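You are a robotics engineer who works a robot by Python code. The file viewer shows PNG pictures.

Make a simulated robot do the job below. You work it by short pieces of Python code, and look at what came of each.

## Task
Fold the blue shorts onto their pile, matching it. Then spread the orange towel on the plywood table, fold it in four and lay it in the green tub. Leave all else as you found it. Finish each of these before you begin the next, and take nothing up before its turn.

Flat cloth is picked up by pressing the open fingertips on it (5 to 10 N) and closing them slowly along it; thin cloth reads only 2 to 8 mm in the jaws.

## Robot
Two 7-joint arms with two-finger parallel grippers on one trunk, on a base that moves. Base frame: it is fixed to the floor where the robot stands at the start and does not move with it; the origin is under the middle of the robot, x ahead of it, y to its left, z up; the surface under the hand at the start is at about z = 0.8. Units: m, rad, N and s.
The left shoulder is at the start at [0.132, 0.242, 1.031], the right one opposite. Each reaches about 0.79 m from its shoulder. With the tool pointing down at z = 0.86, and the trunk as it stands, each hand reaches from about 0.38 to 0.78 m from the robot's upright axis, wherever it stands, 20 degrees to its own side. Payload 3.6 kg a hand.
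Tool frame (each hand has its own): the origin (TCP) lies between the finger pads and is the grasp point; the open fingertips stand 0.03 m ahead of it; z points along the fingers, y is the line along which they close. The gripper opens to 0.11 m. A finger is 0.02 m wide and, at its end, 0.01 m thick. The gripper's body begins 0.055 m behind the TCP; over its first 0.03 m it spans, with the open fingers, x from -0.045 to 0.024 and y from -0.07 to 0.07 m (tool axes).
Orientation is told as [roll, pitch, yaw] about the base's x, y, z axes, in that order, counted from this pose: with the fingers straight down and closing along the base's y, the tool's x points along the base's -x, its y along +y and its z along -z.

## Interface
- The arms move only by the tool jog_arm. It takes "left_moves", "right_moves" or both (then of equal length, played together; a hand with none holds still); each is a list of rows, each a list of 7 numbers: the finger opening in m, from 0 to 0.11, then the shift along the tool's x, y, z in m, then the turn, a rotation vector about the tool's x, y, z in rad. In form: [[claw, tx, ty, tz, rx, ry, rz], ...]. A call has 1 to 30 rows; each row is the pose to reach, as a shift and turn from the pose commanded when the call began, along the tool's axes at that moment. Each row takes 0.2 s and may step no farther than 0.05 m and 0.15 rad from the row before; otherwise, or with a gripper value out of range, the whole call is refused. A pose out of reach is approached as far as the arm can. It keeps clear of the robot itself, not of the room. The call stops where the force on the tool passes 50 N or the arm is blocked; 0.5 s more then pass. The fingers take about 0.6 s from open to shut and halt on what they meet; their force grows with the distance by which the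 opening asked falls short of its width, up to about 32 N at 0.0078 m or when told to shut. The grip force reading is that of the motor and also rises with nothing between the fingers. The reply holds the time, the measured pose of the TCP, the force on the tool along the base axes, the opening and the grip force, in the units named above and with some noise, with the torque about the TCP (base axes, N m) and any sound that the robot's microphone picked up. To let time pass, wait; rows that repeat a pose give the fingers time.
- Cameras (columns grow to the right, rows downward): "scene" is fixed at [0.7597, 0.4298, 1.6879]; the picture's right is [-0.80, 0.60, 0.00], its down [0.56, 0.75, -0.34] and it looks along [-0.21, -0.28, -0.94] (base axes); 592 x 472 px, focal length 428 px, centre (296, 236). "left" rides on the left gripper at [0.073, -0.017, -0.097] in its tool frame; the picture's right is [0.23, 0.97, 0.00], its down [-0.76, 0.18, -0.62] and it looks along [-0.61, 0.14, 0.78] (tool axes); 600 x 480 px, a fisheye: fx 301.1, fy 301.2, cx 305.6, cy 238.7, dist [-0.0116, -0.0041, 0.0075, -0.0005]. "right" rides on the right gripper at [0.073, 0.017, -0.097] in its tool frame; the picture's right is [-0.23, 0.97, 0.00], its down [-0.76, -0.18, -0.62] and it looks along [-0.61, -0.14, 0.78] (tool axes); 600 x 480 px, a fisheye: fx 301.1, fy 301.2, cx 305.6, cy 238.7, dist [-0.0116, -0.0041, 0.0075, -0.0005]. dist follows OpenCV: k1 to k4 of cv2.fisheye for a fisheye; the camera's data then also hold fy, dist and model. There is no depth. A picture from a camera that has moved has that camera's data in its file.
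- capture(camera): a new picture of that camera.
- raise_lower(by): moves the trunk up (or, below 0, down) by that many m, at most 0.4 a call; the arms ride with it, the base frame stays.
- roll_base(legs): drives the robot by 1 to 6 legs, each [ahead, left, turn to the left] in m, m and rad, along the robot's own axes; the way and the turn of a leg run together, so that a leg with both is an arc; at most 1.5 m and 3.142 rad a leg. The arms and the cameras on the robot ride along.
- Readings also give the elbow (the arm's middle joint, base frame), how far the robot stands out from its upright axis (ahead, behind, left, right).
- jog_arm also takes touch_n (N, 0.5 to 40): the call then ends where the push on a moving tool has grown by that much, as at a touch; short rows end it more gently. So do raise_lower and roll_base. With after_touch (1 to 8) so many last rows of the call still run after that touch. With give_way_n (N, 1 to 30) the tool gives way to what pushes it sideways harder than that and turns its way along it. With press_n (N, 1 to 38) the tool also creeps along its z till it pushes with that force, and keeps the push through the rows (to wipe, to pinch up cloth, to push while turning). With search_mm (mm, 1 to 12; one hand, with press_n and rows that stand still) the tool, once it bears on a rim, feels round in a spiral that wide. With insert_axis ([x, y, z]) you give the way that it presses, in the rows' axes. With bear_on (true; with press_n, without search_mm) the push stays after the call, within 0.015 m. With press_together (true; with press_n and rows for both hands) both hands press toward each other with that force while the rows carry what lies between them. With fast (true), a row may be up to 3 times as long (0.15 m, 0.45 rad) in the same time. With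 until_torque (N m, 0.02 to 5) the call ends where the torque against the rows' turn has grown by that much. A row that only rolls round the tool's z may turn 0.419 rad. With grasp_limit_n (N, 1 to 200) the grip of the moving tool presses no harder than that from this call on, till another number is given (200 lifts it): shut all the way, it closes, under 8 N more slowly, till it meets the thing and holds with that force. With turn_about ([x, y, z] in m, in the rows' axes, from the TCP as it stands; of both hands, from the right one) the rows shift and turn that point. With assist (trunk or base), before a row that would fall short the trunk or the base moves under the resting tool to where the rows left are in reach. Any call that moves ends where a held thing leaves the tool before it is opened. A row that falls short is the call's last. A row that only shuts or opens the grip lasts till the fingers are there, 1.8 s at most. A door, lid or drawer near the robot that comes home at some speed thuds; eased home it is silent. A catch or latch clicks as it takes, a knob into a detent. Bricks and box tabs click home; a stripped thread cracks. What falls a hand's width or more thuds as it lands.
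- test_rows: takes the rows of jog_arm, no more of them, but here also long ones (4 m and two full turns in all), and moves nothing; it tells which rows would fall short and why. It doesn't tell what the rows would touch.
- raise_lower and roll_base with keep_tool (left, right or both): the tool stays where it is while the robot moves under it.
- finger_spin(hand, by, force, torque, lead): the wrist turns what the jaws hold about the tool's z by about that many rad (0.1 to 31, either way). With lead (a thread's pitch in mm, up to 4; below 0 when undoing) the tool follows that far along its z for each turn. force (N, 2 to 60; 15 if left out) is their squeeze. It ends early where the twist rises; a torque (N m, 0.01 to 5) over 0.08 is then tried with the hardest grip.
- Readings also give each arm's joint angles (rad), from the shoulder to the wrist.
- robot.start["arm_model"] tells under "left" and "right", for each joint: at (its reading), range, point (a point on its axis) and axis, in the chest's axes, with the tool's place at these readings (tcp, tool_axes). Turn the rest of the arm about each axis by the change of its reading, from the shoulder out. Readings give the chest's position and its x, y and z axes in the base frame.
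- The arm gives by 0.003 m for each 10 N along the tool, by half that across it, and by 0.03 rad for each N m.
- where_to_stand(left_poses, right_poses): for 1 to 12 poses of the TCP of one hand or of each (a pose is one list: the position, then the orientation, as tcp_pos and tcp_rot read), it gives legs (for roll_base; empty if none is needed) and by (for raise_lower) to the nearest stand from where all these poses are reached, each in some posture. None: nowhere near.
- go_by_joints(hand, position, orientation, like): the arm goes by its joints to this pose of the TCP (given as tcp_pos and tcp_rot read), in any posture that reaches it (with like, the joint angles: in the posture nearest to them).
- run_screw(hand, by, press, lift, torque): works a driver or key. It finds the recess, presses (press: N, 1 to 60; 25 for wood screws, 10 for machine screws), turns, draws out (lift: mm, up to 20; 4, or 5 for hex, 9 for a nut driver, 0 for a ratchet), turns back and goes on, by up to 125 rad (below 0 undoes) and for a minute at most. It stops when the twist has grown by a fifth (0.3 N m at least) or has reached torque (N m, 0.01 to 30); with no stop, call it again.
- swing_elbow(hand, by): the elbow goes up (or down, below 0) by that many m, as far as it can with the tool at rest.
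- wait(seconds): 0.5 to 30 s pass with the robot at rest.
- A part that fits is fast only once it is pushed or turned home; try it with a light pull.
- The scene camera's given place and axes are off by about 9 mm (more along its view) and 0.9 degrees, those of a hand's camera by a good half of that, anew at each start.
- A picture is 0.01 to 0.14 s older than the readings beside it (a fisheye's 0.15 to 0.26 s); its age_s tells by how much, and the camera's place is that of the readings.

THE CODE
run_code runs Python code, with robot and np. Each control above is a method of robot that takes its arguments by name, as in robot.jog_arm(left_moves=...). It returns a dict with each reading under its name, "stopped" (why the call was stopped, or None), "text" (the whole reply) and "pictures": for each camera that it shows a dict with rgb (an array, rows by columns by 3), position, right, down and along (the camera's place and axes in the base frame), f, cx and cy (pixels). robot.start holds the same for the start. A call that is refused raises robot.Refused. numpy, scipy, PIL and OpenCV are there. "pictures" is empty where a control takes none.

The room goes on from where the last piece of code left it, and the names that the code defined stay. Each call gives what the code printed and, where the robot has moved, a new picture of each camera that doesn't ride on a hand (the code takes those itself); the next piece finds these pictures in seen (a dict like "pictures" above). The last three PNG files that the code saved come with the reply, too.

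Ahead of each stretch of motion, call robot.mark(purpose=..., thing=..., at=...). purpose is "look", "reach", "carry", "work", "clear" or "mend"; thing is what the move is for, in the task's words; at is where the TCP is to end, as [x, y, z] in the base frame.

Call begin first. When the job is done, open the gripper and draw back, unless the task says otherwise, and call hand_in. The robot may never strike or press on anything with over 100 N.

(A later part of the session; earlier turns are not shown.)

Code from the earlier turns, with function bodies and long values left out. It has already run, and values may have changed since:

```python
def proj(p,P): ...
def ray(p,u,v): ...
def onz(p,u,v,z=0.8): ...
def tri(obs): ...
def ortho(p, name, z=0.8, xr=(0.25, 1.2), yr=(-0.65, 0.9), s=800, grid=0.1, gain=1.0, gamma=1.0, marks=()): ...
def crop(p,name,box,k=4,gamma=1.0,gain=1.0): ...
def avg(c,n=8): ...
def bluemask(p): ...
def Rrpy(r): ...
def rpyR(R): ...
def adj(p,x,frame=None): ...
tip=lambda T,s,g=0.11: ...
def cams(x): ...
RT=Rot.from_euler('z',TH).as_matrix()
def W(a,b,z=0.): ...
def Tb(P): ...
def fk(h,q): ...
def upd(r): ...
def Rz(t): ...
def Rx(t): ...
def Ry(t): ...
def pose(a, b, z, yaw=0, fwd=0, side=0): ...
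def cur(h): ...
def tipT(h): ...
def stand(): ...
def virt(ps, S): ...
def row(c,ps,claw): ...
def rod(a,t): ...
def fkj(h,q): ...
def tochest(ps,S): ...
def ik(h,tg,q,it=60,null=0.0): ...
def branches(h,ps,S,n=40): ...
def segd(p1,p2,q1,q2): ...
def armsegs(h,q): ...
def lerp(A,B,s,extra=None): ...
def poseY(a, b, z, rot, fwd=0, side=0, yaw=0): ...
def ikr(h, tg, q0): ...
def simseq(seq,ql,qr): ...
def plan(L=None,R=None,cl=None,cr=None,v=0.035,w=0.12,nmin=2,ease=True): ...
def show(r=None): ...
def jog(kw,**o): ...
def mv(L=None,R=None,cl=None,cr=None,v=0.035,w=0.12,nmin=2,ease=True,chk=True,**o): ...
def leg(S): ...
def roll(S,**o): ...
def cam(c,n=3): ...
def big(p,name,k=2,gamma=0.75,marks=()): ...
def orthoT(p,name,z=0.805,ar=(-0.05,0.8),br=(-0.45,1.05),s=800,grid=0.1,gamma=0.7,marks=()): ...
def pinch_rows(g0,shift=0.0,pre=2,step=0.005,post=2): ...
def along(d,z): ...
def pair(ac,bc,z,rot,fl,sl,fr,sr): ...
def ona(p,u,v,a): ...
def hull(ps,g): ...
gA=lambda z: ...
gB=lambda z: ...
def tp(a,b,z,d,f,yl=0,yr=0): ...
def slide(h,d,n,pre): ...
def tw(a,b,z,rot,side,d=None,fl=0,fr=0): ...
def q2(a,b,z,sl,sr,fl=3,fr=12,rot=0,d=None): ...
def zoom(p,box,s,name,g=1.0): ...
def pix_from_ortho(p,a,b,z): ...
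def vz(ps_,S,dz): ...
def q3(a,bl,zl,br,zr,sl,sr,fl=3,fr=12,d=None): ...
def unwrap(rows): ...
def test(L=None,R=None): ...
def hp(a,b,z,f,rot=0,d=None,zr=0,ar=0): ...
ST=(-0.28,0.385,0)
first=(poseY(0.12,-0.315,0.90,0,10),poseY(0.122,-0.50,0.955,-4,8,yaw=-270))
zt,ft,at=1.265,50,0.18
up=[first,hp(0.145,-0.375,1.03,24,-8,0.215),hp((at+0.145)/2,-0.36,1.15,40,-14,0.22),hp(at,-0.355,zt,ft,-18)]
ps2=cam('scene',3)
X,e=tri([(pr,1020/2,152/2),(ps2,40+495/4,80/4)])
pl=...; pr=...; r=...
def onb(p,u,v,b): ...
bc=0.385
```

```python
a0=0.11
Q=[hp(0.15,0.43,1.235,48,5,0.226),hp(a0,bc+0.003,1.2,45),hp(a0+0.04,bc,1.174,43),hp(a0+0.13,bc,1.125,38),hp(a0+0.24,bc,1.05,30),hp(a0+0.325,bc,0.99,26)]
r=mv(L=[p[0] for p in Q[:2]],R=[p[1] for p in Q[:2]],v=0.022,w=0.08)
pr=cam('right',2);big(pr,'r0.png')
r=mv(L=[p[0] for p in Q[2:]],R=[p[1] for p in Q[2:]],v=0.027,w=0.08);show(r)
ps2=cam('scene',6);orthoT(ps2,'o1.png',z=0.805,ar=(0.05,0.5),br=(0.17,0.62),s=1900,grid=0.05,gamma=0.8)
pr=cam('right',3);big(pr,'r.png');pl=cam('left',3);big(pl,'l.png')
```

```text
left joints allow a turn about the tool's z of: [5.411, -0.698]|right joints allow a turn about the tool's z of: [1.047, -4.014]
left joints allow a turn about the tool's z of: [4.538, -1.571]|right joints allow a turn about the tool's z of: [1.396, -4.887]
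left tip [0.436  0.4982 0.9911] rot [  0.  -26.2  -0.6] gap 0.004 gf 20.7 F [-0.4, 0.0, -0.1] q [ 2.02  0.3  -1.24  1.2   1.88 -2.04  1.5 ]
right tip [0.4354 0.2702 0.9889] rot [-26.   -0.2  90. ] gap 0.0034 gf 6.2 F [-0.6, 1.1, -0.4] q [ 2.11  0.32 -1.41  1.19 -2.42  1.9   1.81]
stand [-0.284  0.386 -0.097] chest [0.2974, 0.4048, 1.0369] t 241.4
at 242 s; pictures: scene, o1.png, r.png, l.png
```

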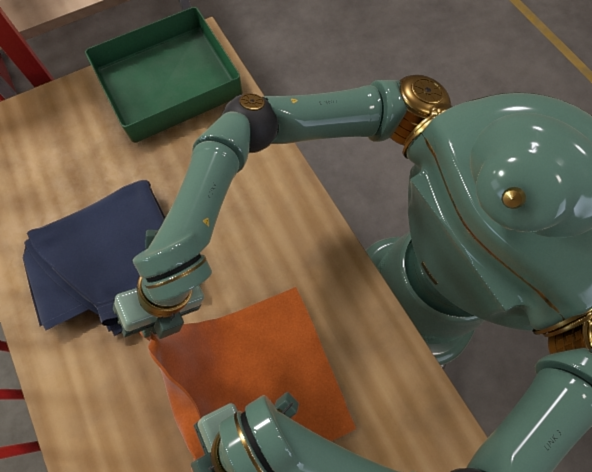

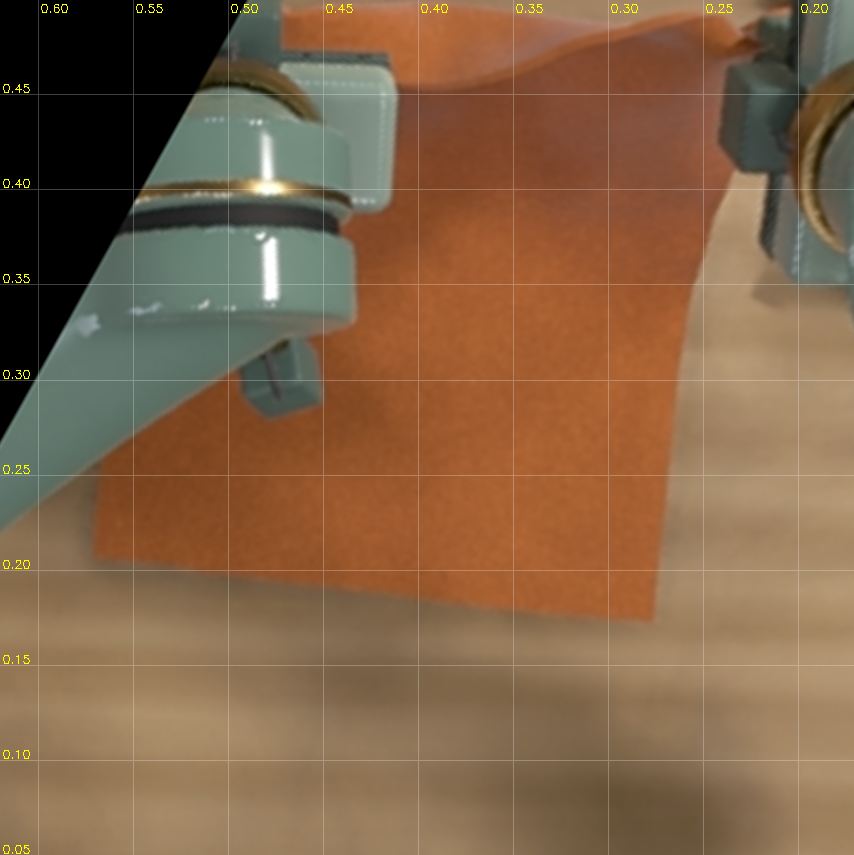

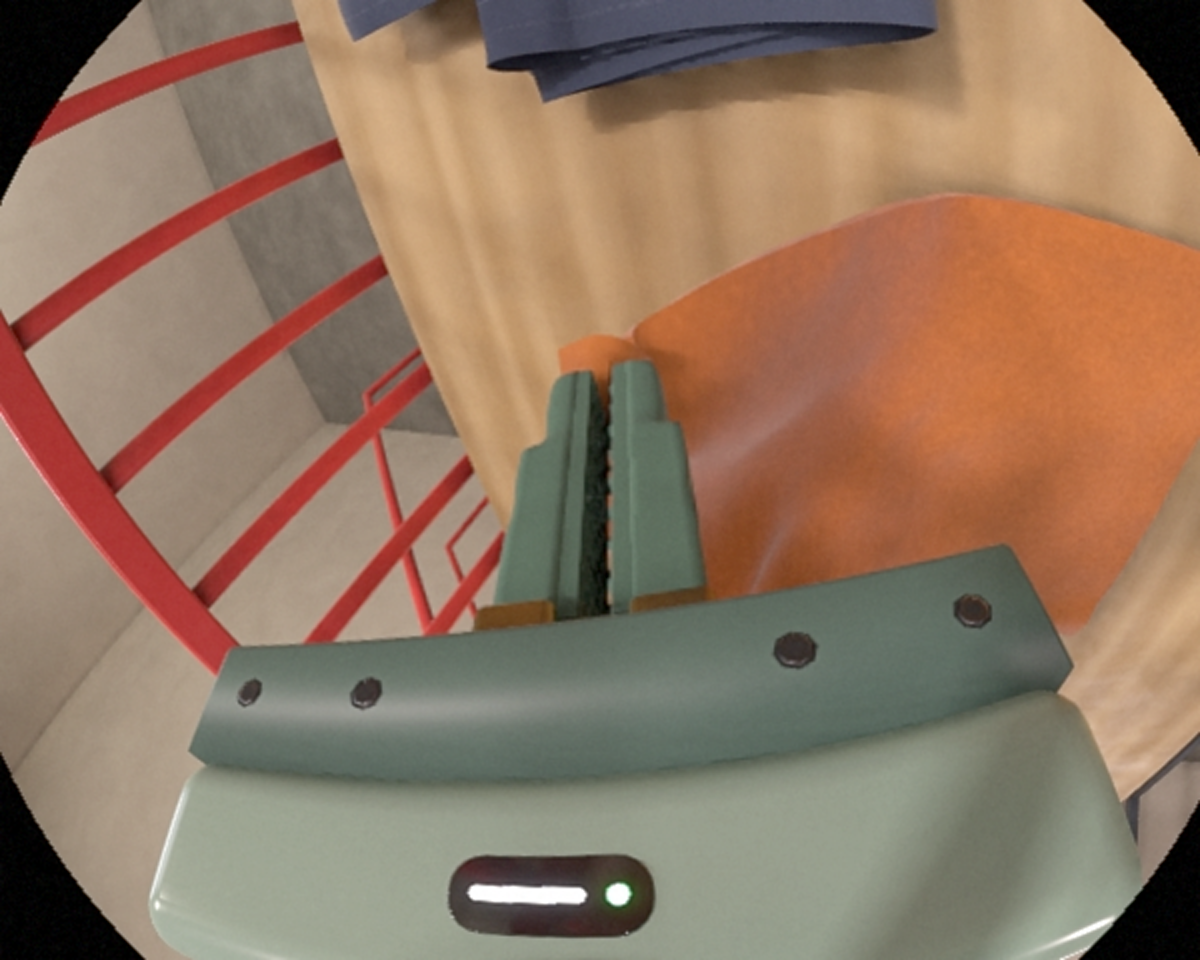

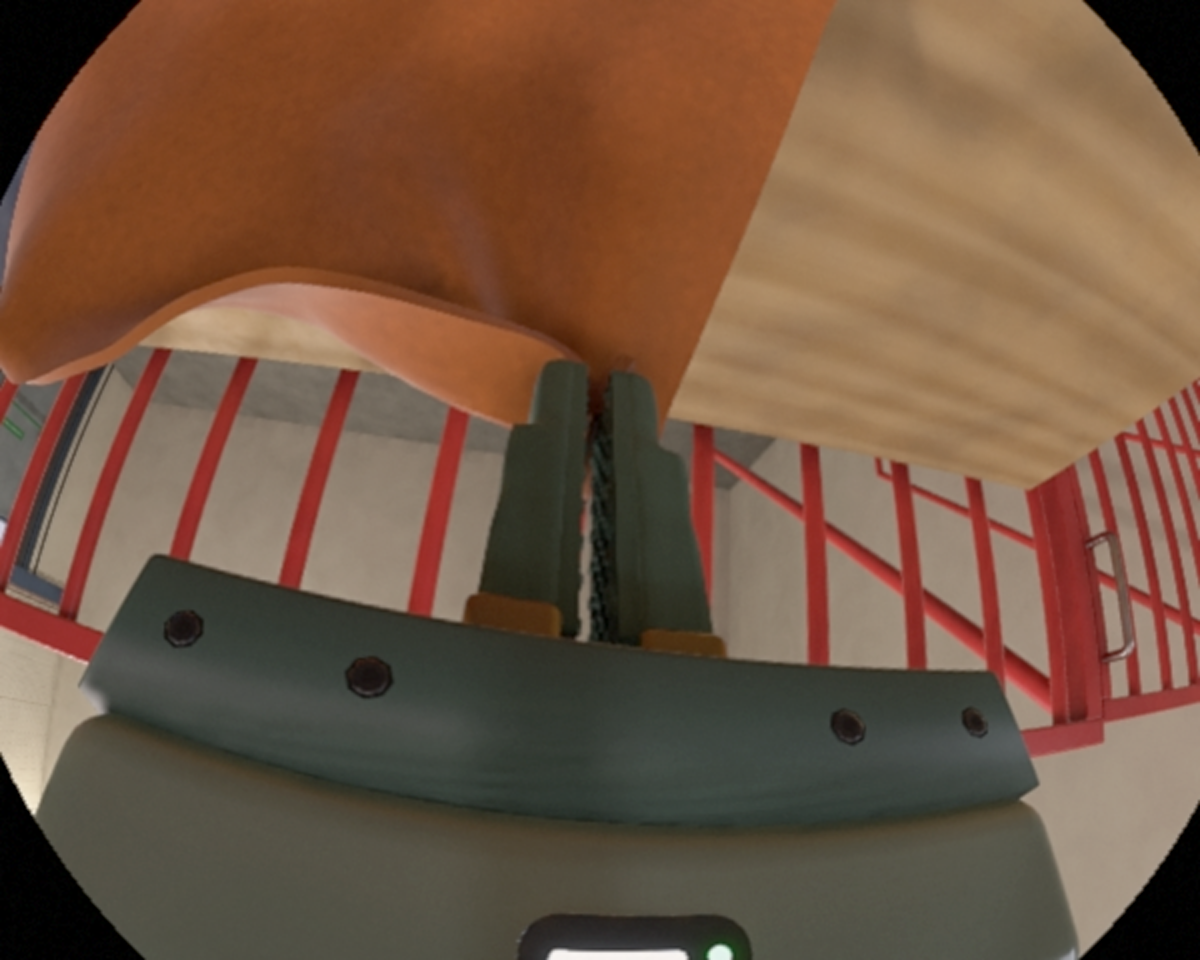

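```python
Lw=[poseY(0.385,0.505,0.99,-2,26),poseY(0.315,0.513,0.955,-4,26),poseY(0.25,0.52,0.885,-6,22),poseY(0.213,0.5245,0.826,-6.6,16)]
Rw=[poseY(0.37,0.273,0.983,-2,26,yaw=-270),poseY(0.30,0.28,0.945,-4,26,yaw=-270),poseY(0.24,0.286,0.88,-6,24,yaw=-270),poseY(0.206,0.2895,0.824,-6.6,20,yaw=-270)]
robot.mark(purpose='work',thing='orange towel',at=[float(x) for x in Lw[-1][0]])
r=mv(L=Lw,R=Rw,v=0.024,w=0.08);show(r)
ps2=cam('scene',6);orthoT(ps2,'o1.png',z=0.808,ar=(0.1,0.46),br=(0.2,0.62),s=2200,grid=0.05,gamma=0.8)
pr=cam('right',3);big(pr,'r.png');pl=cam('left',3);big(pl,'l.png')
```

```text
left joints allow a turn about the tool's z of: [5.411, -1.047]|right joints allow a turn about the tool's z of: [0.524, -6.283]
left tip [0.2121 0.5228 0.8259] rot [  0.  -16.   -6.6] gap 0.004 gf 19.7 F [-0.2, -0.2, -0.1] q [ 1.78  0.73 -1.43  2.23  1.92 -1.98  2.01]
right tip [0.2058 0.2898 0.8249] rot [-19.9   0.   83.7] gap 0.0034 gf 6.4 F [-0.6, 0.7, -0.2] q [ 1.82  0.54 -1.5   2.21 -2.66  2.1   2.6 ]
stand [-0.284  0.386 -0.097] chest [0.2973, 0.4049, 1.0378] t 245.1
at 245 s; pictures: scene, o1.png, r.png, l.png
```

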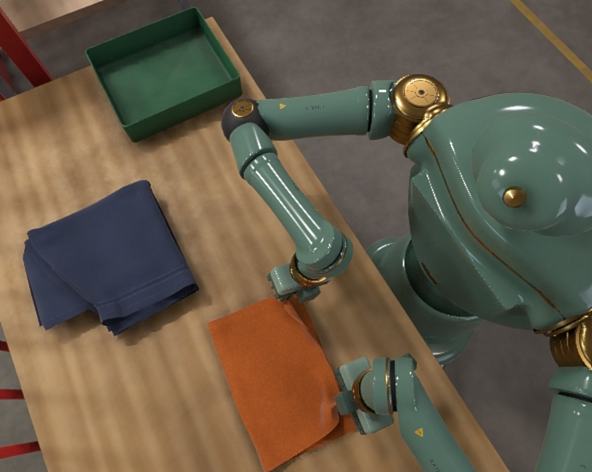

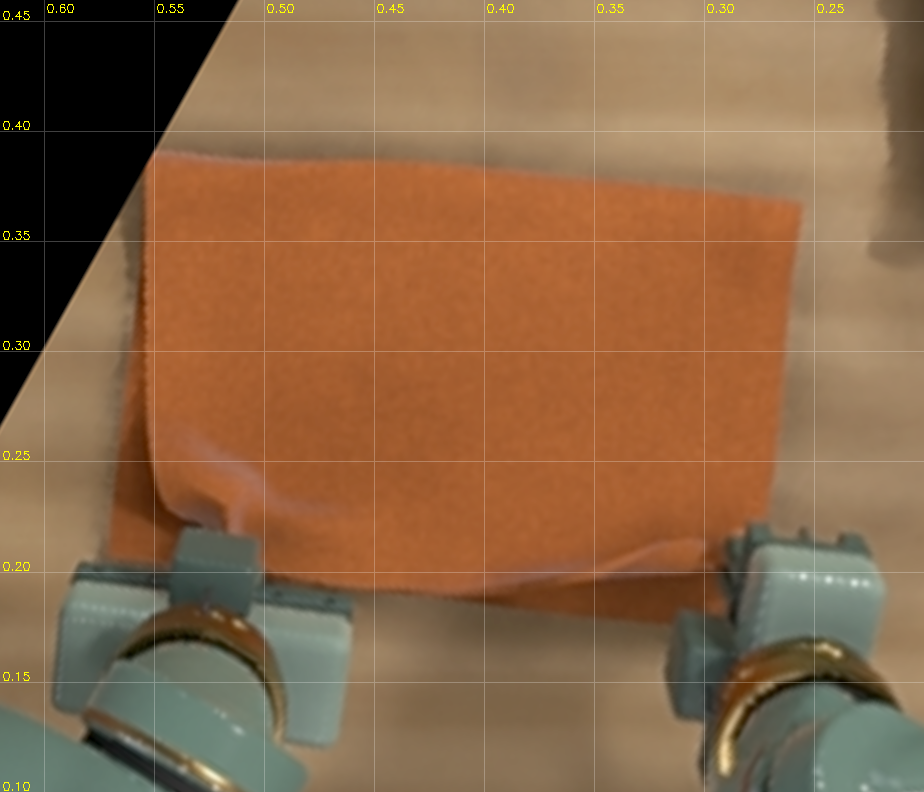

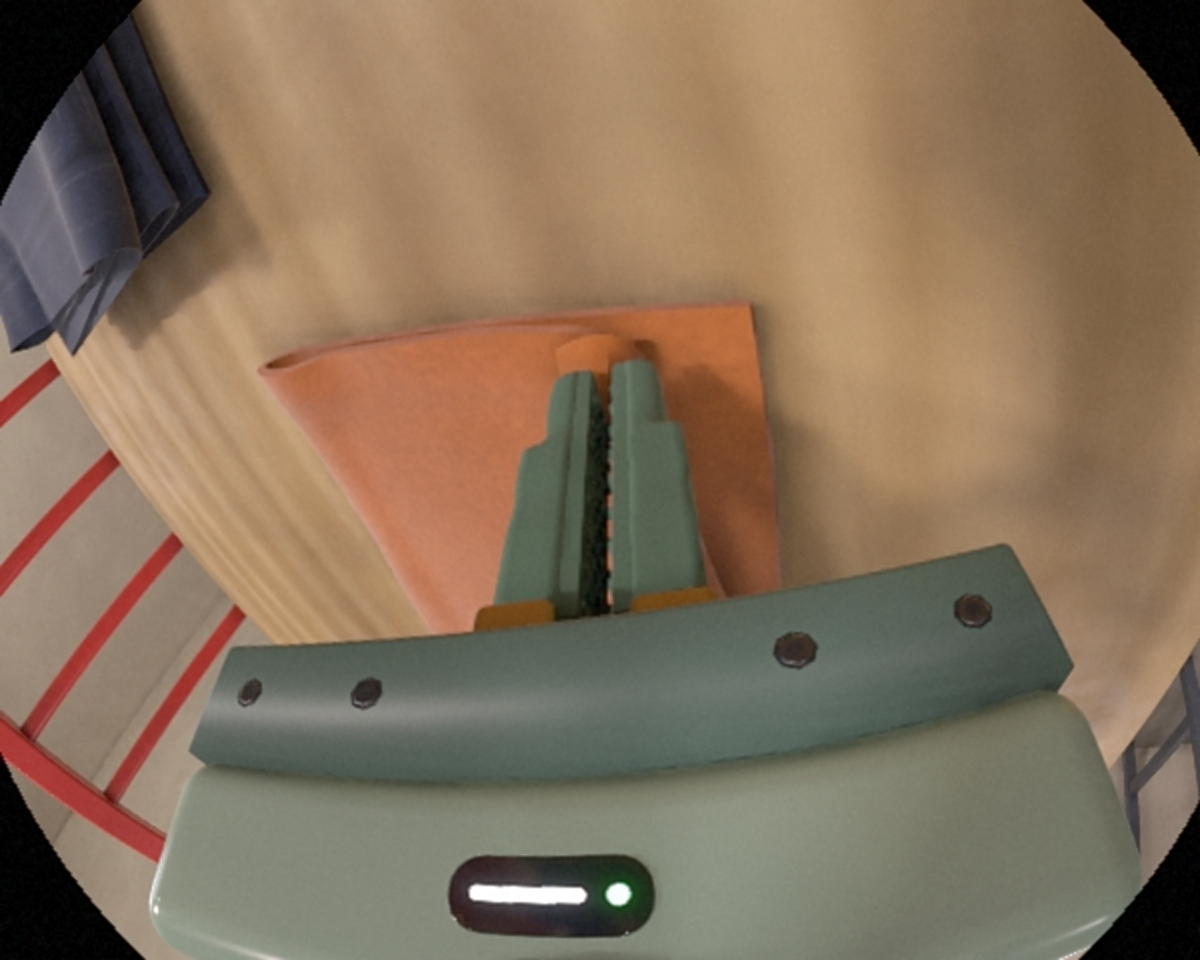

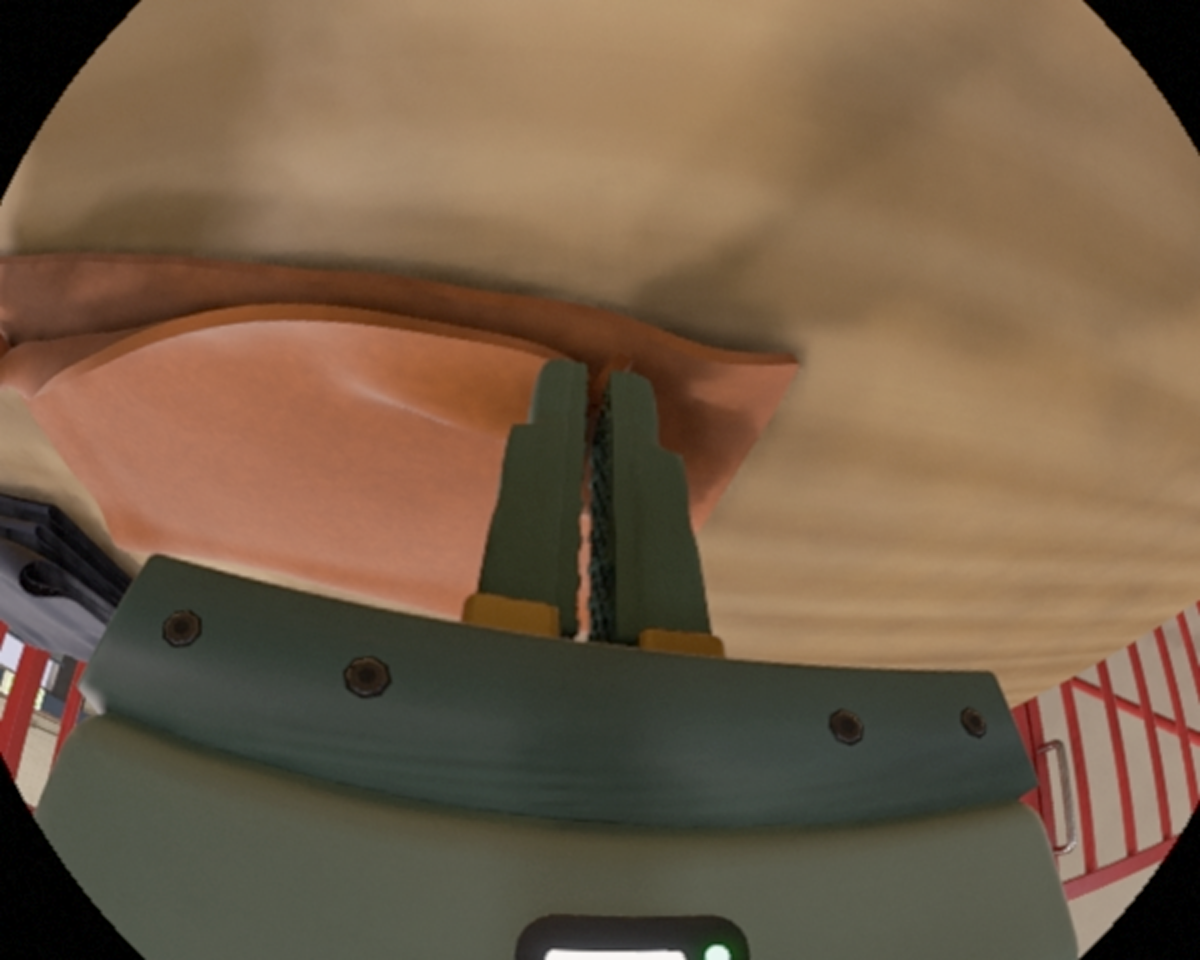

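```python
robot.mark(purpose='work',thing='orange towel',at=[float(x) for x in poseY(0.216,0.523,0.817,-6.6,14)[0]])
r=mv(L=[poseY(0.216,0.523,0.817,-6.6,14)],R=[poseY(0.199,0.29,0.816,-6.6,20,yaw=-270)],v=0.01,nmin=2,ease=False)
robot.mark(purpose='clear',thing='orange towel',at=[float(x) for x in poseY(0.34,0.53,0.91,-110)[0]])
zl=[[0.016,0,0.006,0,0,0,0],[0.034,0,0.015,0,0,0,0],[0.052,0,0.024,0,0,0,0],[0.064,0,0.03,-0.004,0,0,0]]
zr=[[0.016,0,0.006,0,0,0,0],[0.032,0,0.014,-0.003,0,0,0],[0.046,0,0.023,-0.006,0,0,0],[0.05,0,0.034,-0.012,0,0,0]]
r=jog(dict(left_moves=zl,right_moves=zr));show(r)
pr=cam('right',3);big(pr,'r.png');pl=cam('left',3);big(pl,'l.png')
```

```text
left joints allow a turn about the tool's z of: [5.411, -1.047]|right joints allow a turn about the tool's z of: [0.524, -6.283]
left joints allow a turn about the tool's z of: [5.236, -1.222]|right joints allow a turn about the tool's z of: [0.349, -6.283]
left tip [0.2193 0.5534 0.8213] rot [ -0.1 -14.   -6.3] gap 0.0642 gf 0.0 F [0.1, -0.1, -0.2] q [ 1.74  0.82 -1.39  2.2   1.95 -1.97  1.9 ]
right tip [0.163  0.2941 0.8151] rot [-20.   -0.1  83. ] gap 0.0502 gf 0.1 F [-0.7, 0.6, -0.3] q [ 1.8   0.51 -1.52  2.34 -2.72  2.18  2.72]
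stand [-0.284  0.386 -0.097] chest [0.2975, 0.405, 1.0375] t 247.2
at 247 s; pictures: scene, r.png, l.png
```

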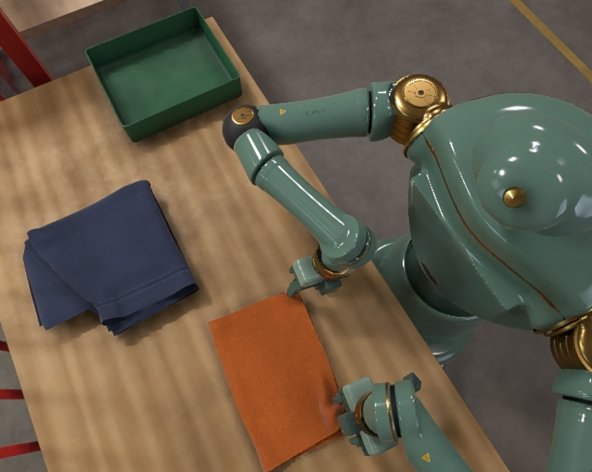

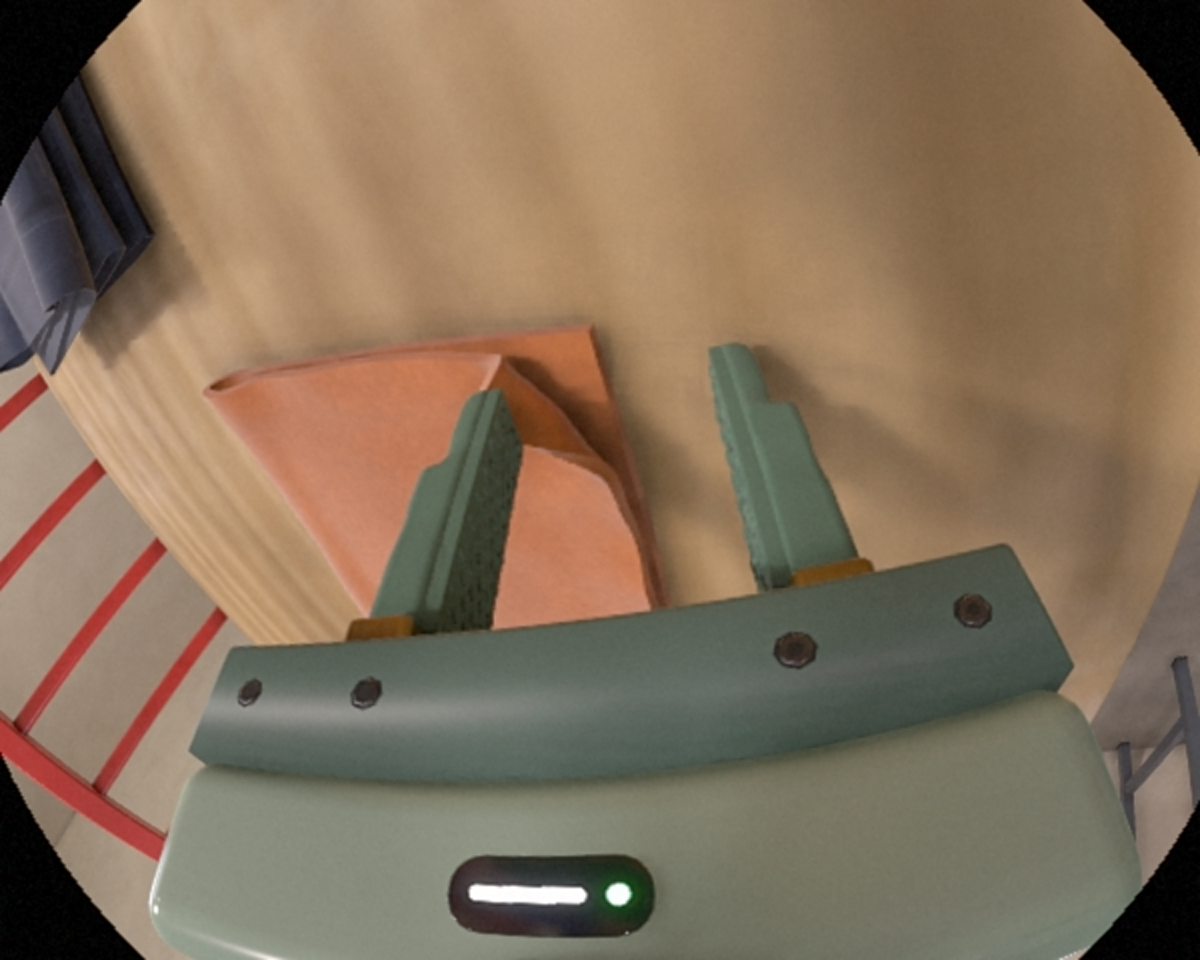

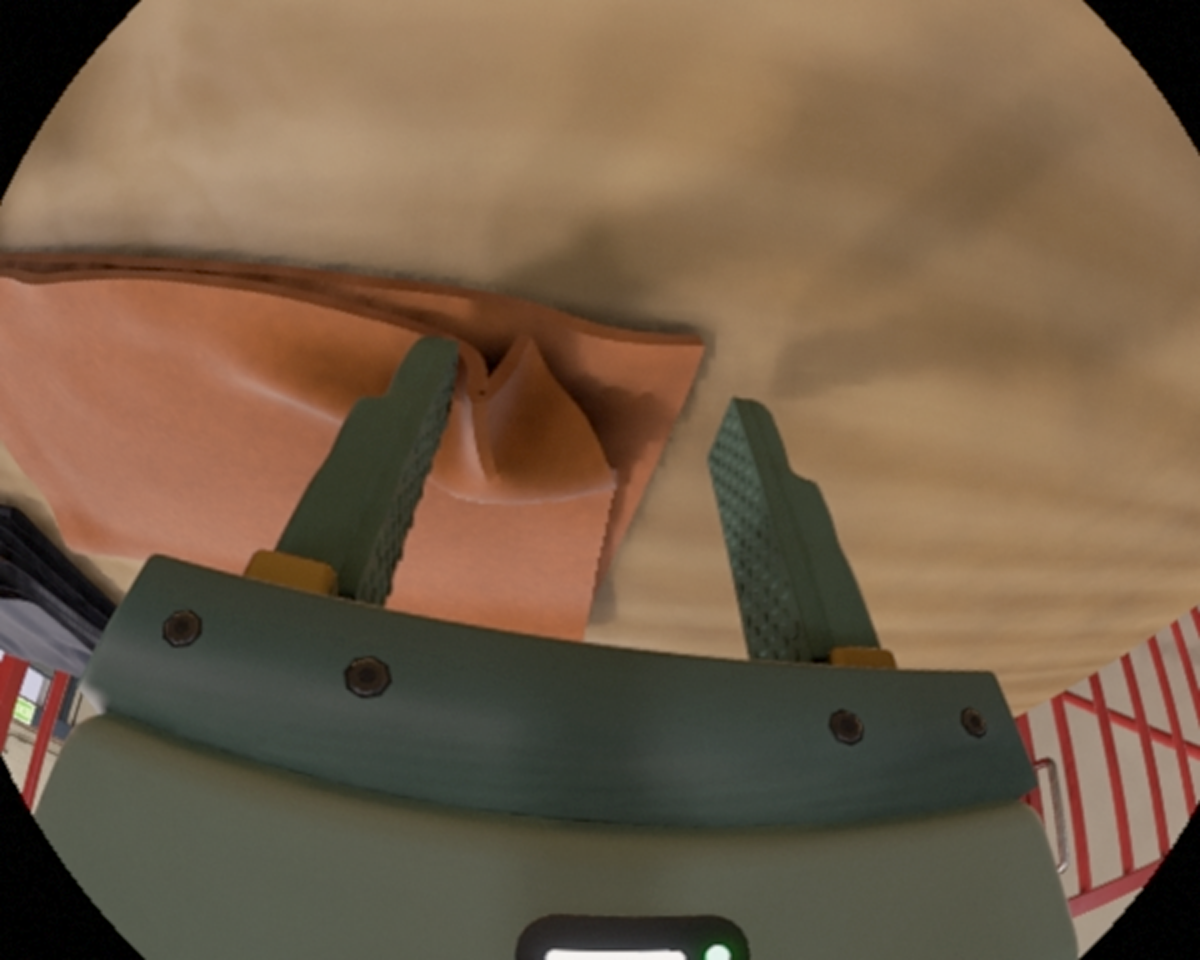

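```python
pr=cam('right',6);pl=cam('left',6);ps2=cam('scene',8)
zoom(pr,(200,150,350,310),7,'z1.png',0.7);zoom(pl,(180,130,370,300),6,'z2.png',0.7)
orthoT(ps2,'o1.png',z=0.808,ar=(0.13,0.42),br=(0.23,0.6),s=3000,grid=0.02,gamma=0.8)
```

```text
at 247 s; pictures: z1.png, z2.png, o1.png
```

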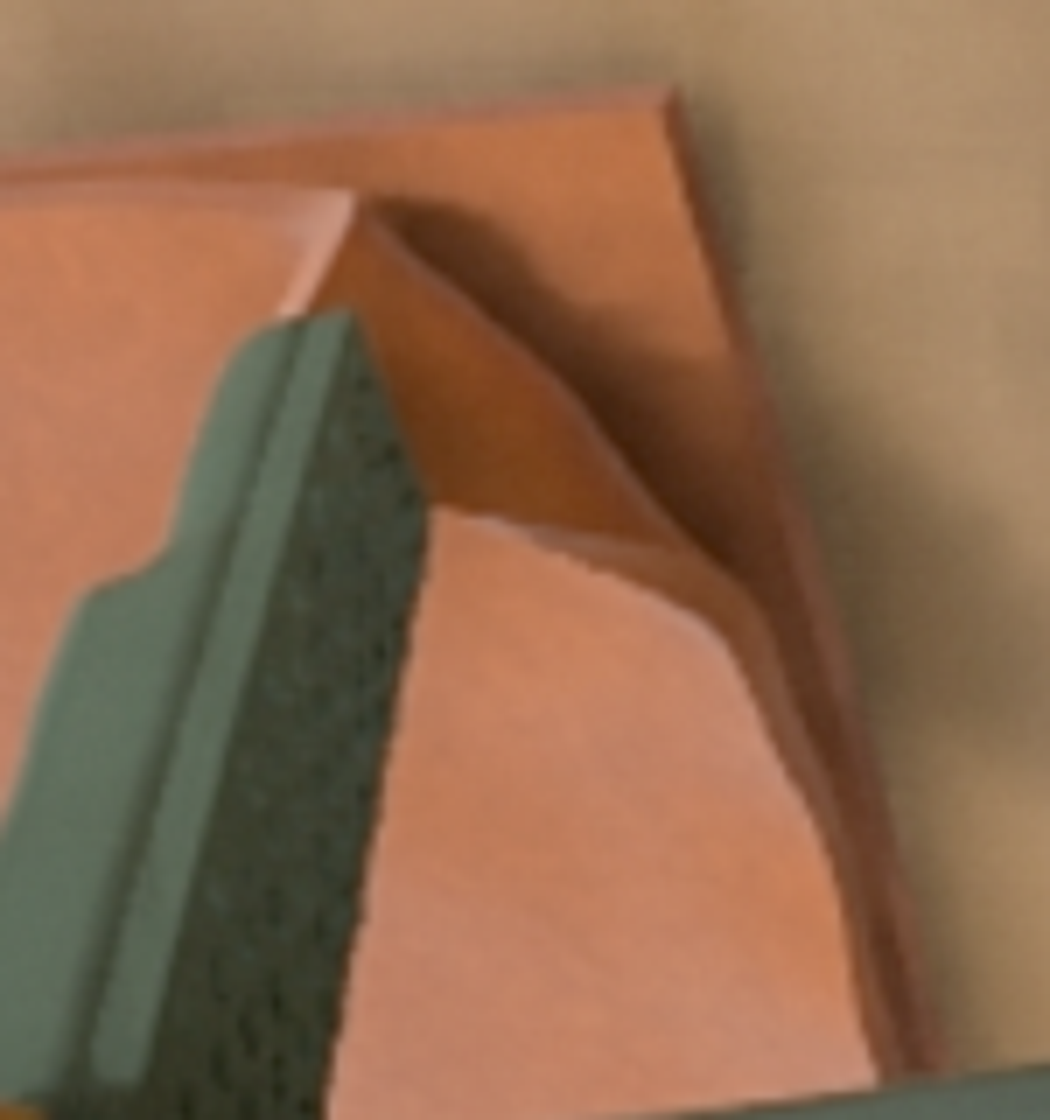

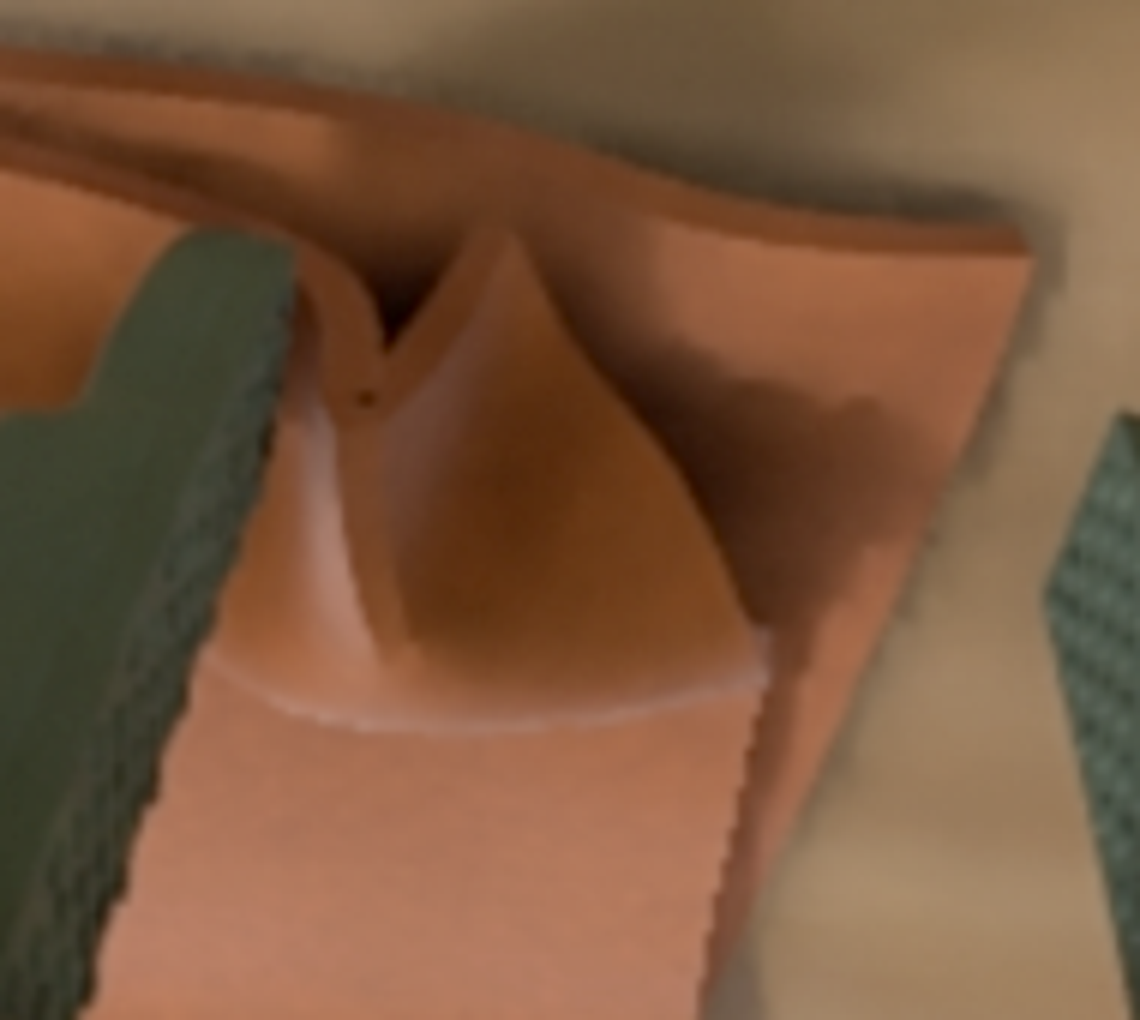

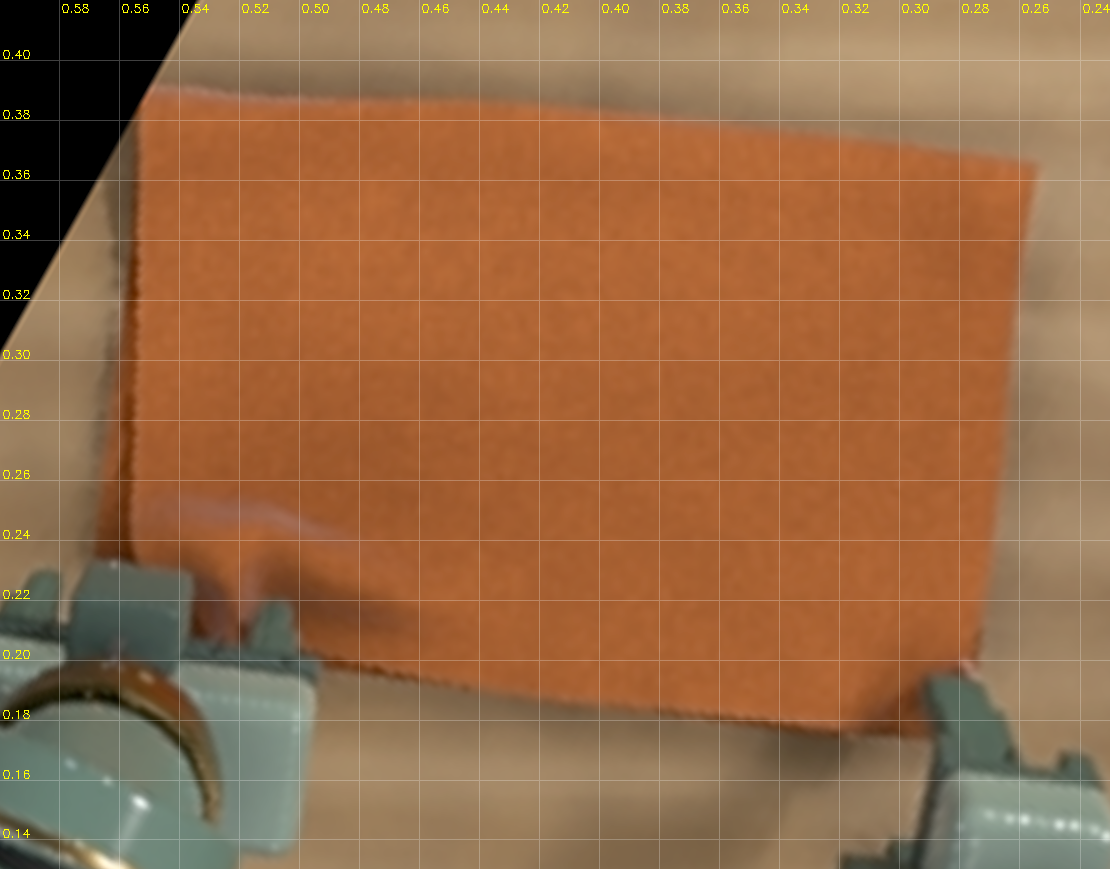

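```python
def zl_(x,y): return (180+x/6,130+y/6)
for nm,px,zs in (('tip',zl_(510,228),(0.808,0.812)),('apex near',zl_(368,410),(0.815,0.822,0.83)),('apex far',zl_(392,655),(0.82,0.828,0.835)),('side kink',zl_(765,660),(0.81,0.818,0.825)),('bottom corner',zl_(1030,255),(0.805,0.807)),('inner base',zl_(230,225),(0.81,))):
    print(nm,[Tb(onz(pl,px[0],px[1],z)).round(3) for z in zs])
def zr_(x,y): return (200+x/7,150+y/7)
for nm,px,zs in (('ear base 1',zr_(358,198),(0.807,0.811)),('ear base 2',zr_(720,570),(0.807,0.812)),('ear edge',zr_(432,508),(0.815,0.822)),('ear edge2',zr_(290,318),(0.812,0.818)),('bottom corner',zr_(672,92),(0.803,0.805))):
    print(nm,[Tb(onz(pr,px[0],px[1],z)).round(3) for z in zs])
```

```text
tip [array([0.212, 0.537, 0.808]), array([0.208, 0.538, 0.812])]
apex near [array([0.227, 0.526, 0.815]), array([0.22 , 0.528, 0.822]), array([0.212, 0.53 , 0.83 ])]
apex far [array([0.255, 0.528, 0.82 ]), array([0.244, 0.53 , 0.828]), array([0.235, 0.531, 0.835])]
side kink [array([0.262, 0.564, 0.81 ]), array([0.252, 0.563, 0.818]), array([0.243, 0.563, 0.825])]
bottom corner [array([0.21 , 0.58 , 0.805]), array([0.209, 0.58 , 0.807])]
inner base [array([0.212, 0.514, 0.81 ])]
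ear base 1 [array([0.197, 0.283, 0.807]), array([0.193, 0.281, 0.811])]
ear base 2 [array([0.179, 0.323, 0.807]), array([0.176, 0.319, 0.812])]
ear edge [array([0.198, 0.308, 0.815]), array([0.191, 0.304, 0.822])]
ear edge2 [array([0.205, 0.29 , 0.812]), array([0.199, 0.287, 0.818])]
bottom corner [array([0.168, 0.281, 0.803]), array([0.167, 0.28 , 0.805])]
at 247 s; pictures: none, as the robot has not moved
```

```python
robot.mark(purpose='mend',thing='orange towel',at=[float(x) for x in poseY(0.228,0.523,0.81,-6.6,3)[0]])
Lw=[poseY(0.221,0.545,0.842,-6.6,9),poseY(0.228,0.522,0.838,-6.6,3)]
Rw=[poseY(0.185,0.30,0.843,0,10,yaw=-262),poseY(0.228,0.315,0.834,0,0,yaw=-240)]
r=mv(L=Lw,R=Rw,cl=[0.056,0.034],cr=[0.03,0.008],v=0.02,w=0.13);show(r)
pr=cam('right',4);big(pr,'r.png');pl=cam('left',4);big(pl,'l.png')
```

```text
left joints allow a turn about the tool's z of: [5.411, -1.745]|right joints allow a turn about the tool's z of: [1.571, -4.887]
left tip [0.2272 0.5213 0.838 ] rot [ 0.  -3.2 -6.5] gap 0.0344 gf 0.0 F [-0.2, -0.2, -0.4] q [ 1.85  0.65 -1.44  1.97  2.22 -2.04  1.89]
right tip [0.2285 0.3157 0.8344] rot [  0.    0.1 120.3] gap 0.0087 gf 0.0 F [-0.3, 0.6, 0.0] q [ 1.89  0.43 -1.5   1.81 -2.22  2.02  1.75]
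stand [-0.284  0.386 -0.097] chest [0.2974, 0.405, 1.0375] t 249.2
at 249 s; pictures: scene, r.png, l.png
```

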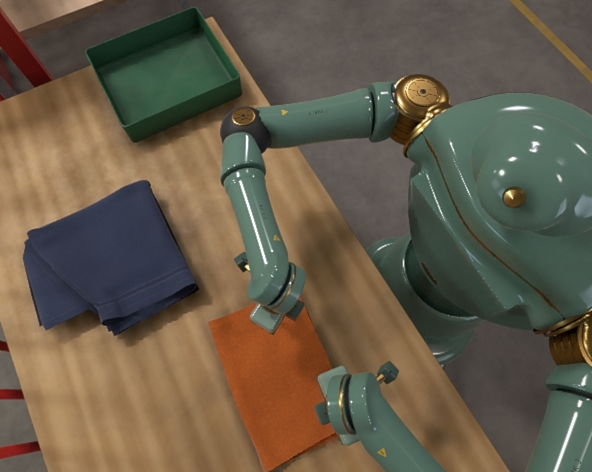

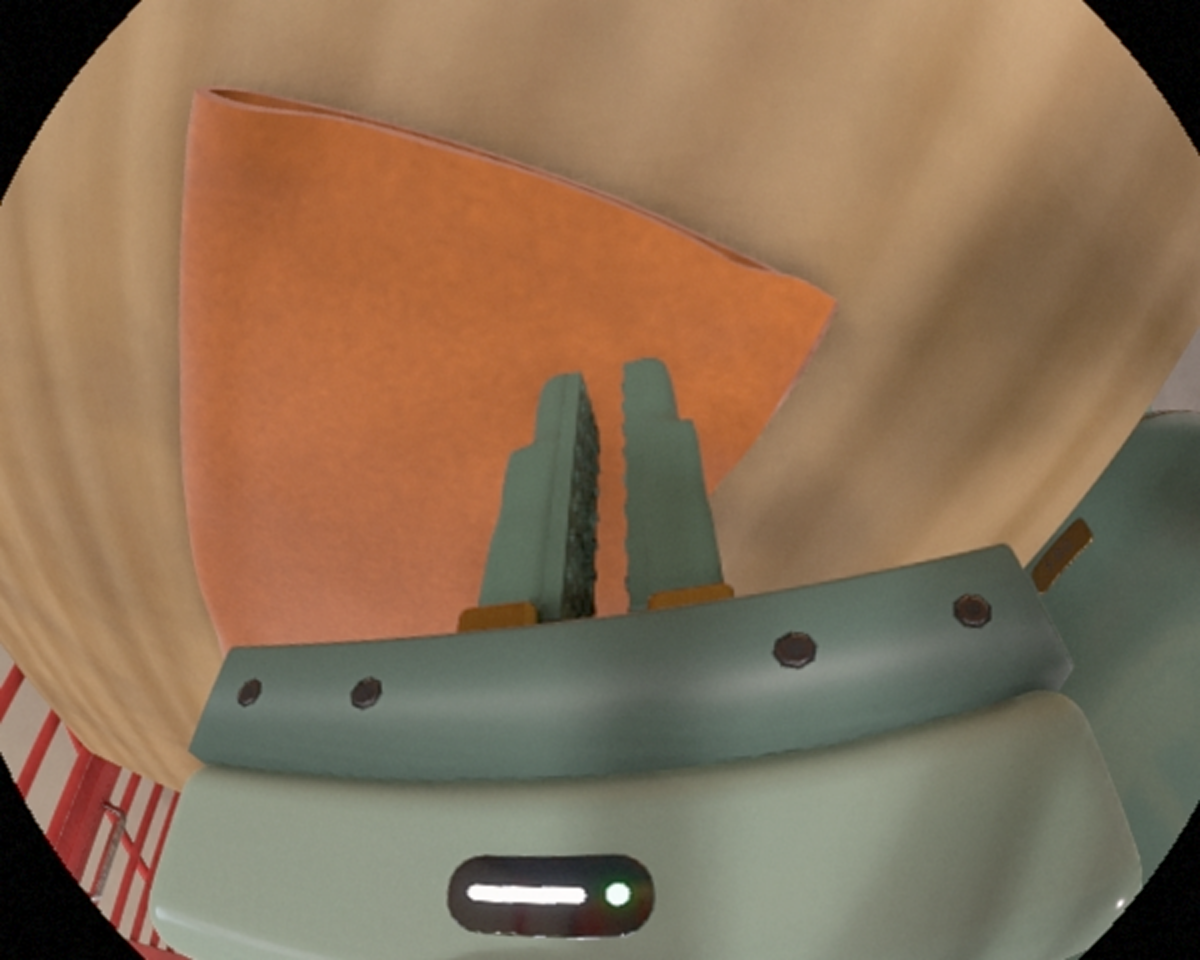

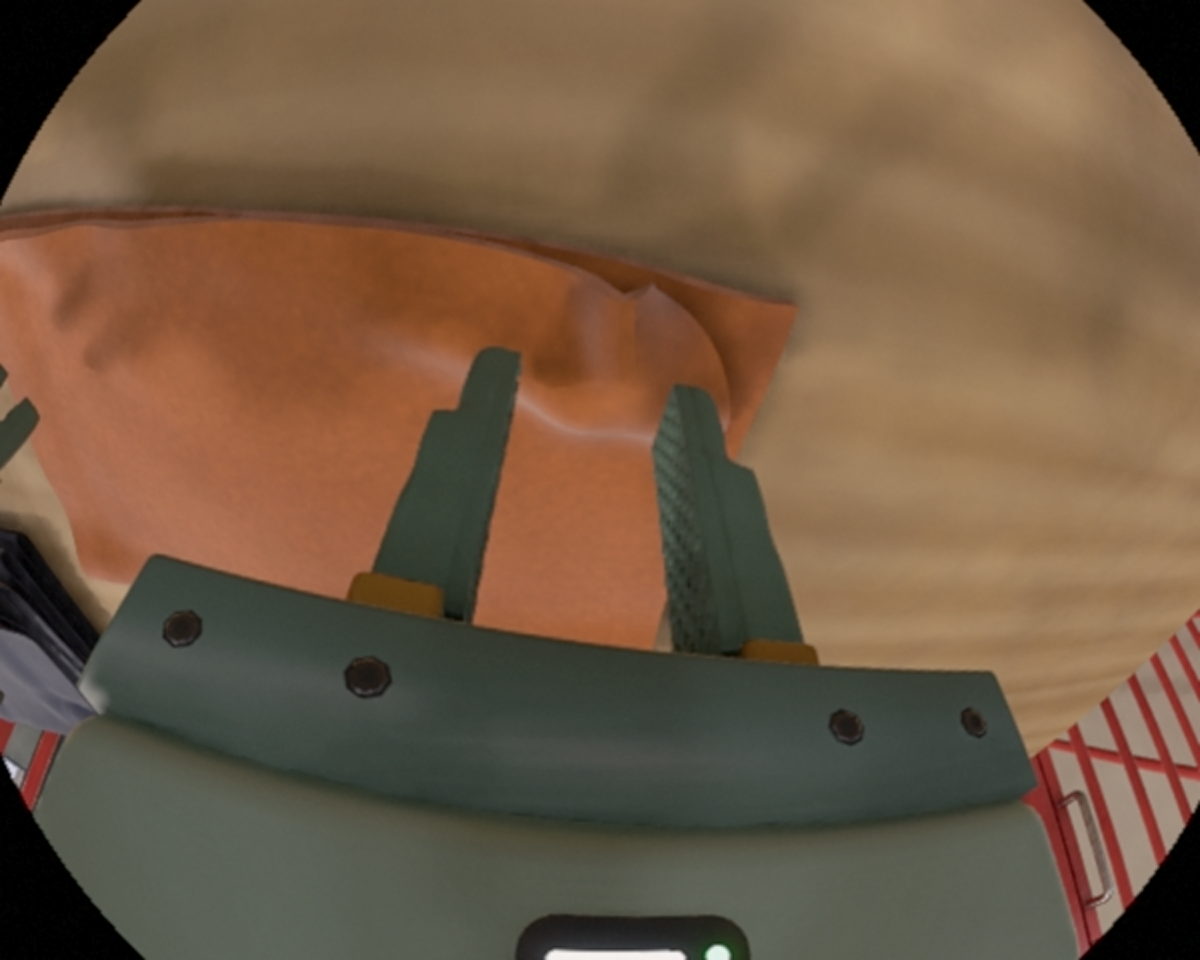

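```python
r=mv(L=[poseY(0.228,0.523,0.825,-6.6,3),poseY(0.228,0.526,0.814,-6.6,3)],R=[poseY(0.226,0.312,0.86,0,0,yaw=-228),poseY(0.222,0.305,0.885,0,0,yaw=-212)],v=0.02,w=0.14);show(r)
big(cam('left',3),'l0.png')
rows=[[0.034,0,0,0,0,0,0]]*4+[[0.034+0.006*i,0.0012*i,0.003*i,0,0,0,0] for i in range(1,6)]
r=jog(dict(left_moves=rows),press_n=4);show(r)
pl=cam('left',4);big(pl,'l.png')
```

```text
left joints allow a turn about the tool's z of: [5.236, -1.745]|right joints allow a turn about the tool's z of: [2.094, -4.363]
left tip [0.228  0.5266 0.8136] rot [ 0.3 -2.8 -7. ] gap 0.0344 gf 0.0 F [-0.2, -0.3, -0.1] q [ 1.79  0.66 -1.45  1.97  2.15 -2.02  1.85]
right tip [0.2209 0.3044 0.8847] rot [ -0.1  -0.2 147.7] gap 0.0087 gf 0.1 F [-0.5, 1.0, -0.2] q [ 2.04  0.47 -1.51  1.83 -2.09  2.03  1.26]
stand [-0.284  0.386 -0.097] chest [0.2974, 0.405, 1.0375] t 250.5
left joints allow a turn about the tool's z of: [5.236, -1.745]
left tip [0.2241 0.5416 0.8093] rot [-0.1 -3.  -6.7] gap 0.0635 gf 0.1 F [-0.5, -1.7, 3.1] q [ 1.78  0.72 -1.44  2.    2.13 -2.    1.83]
right tip [0.2208 0.3044 0.8845] rot [ -0.1  -0.2 147.6] gap 0.0087 gf 0.1 F [-0.4, 0.8, -0.2] q [ 2.04  0.47 -1.51  1.83 -2.09  2.03  1.26]
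stand [-0.284  0.386 -0.097] chest [0.2972, 0.4049, 1.0375] t 252.8
at 253 s; pictures: scene, l0.png, l.png
```

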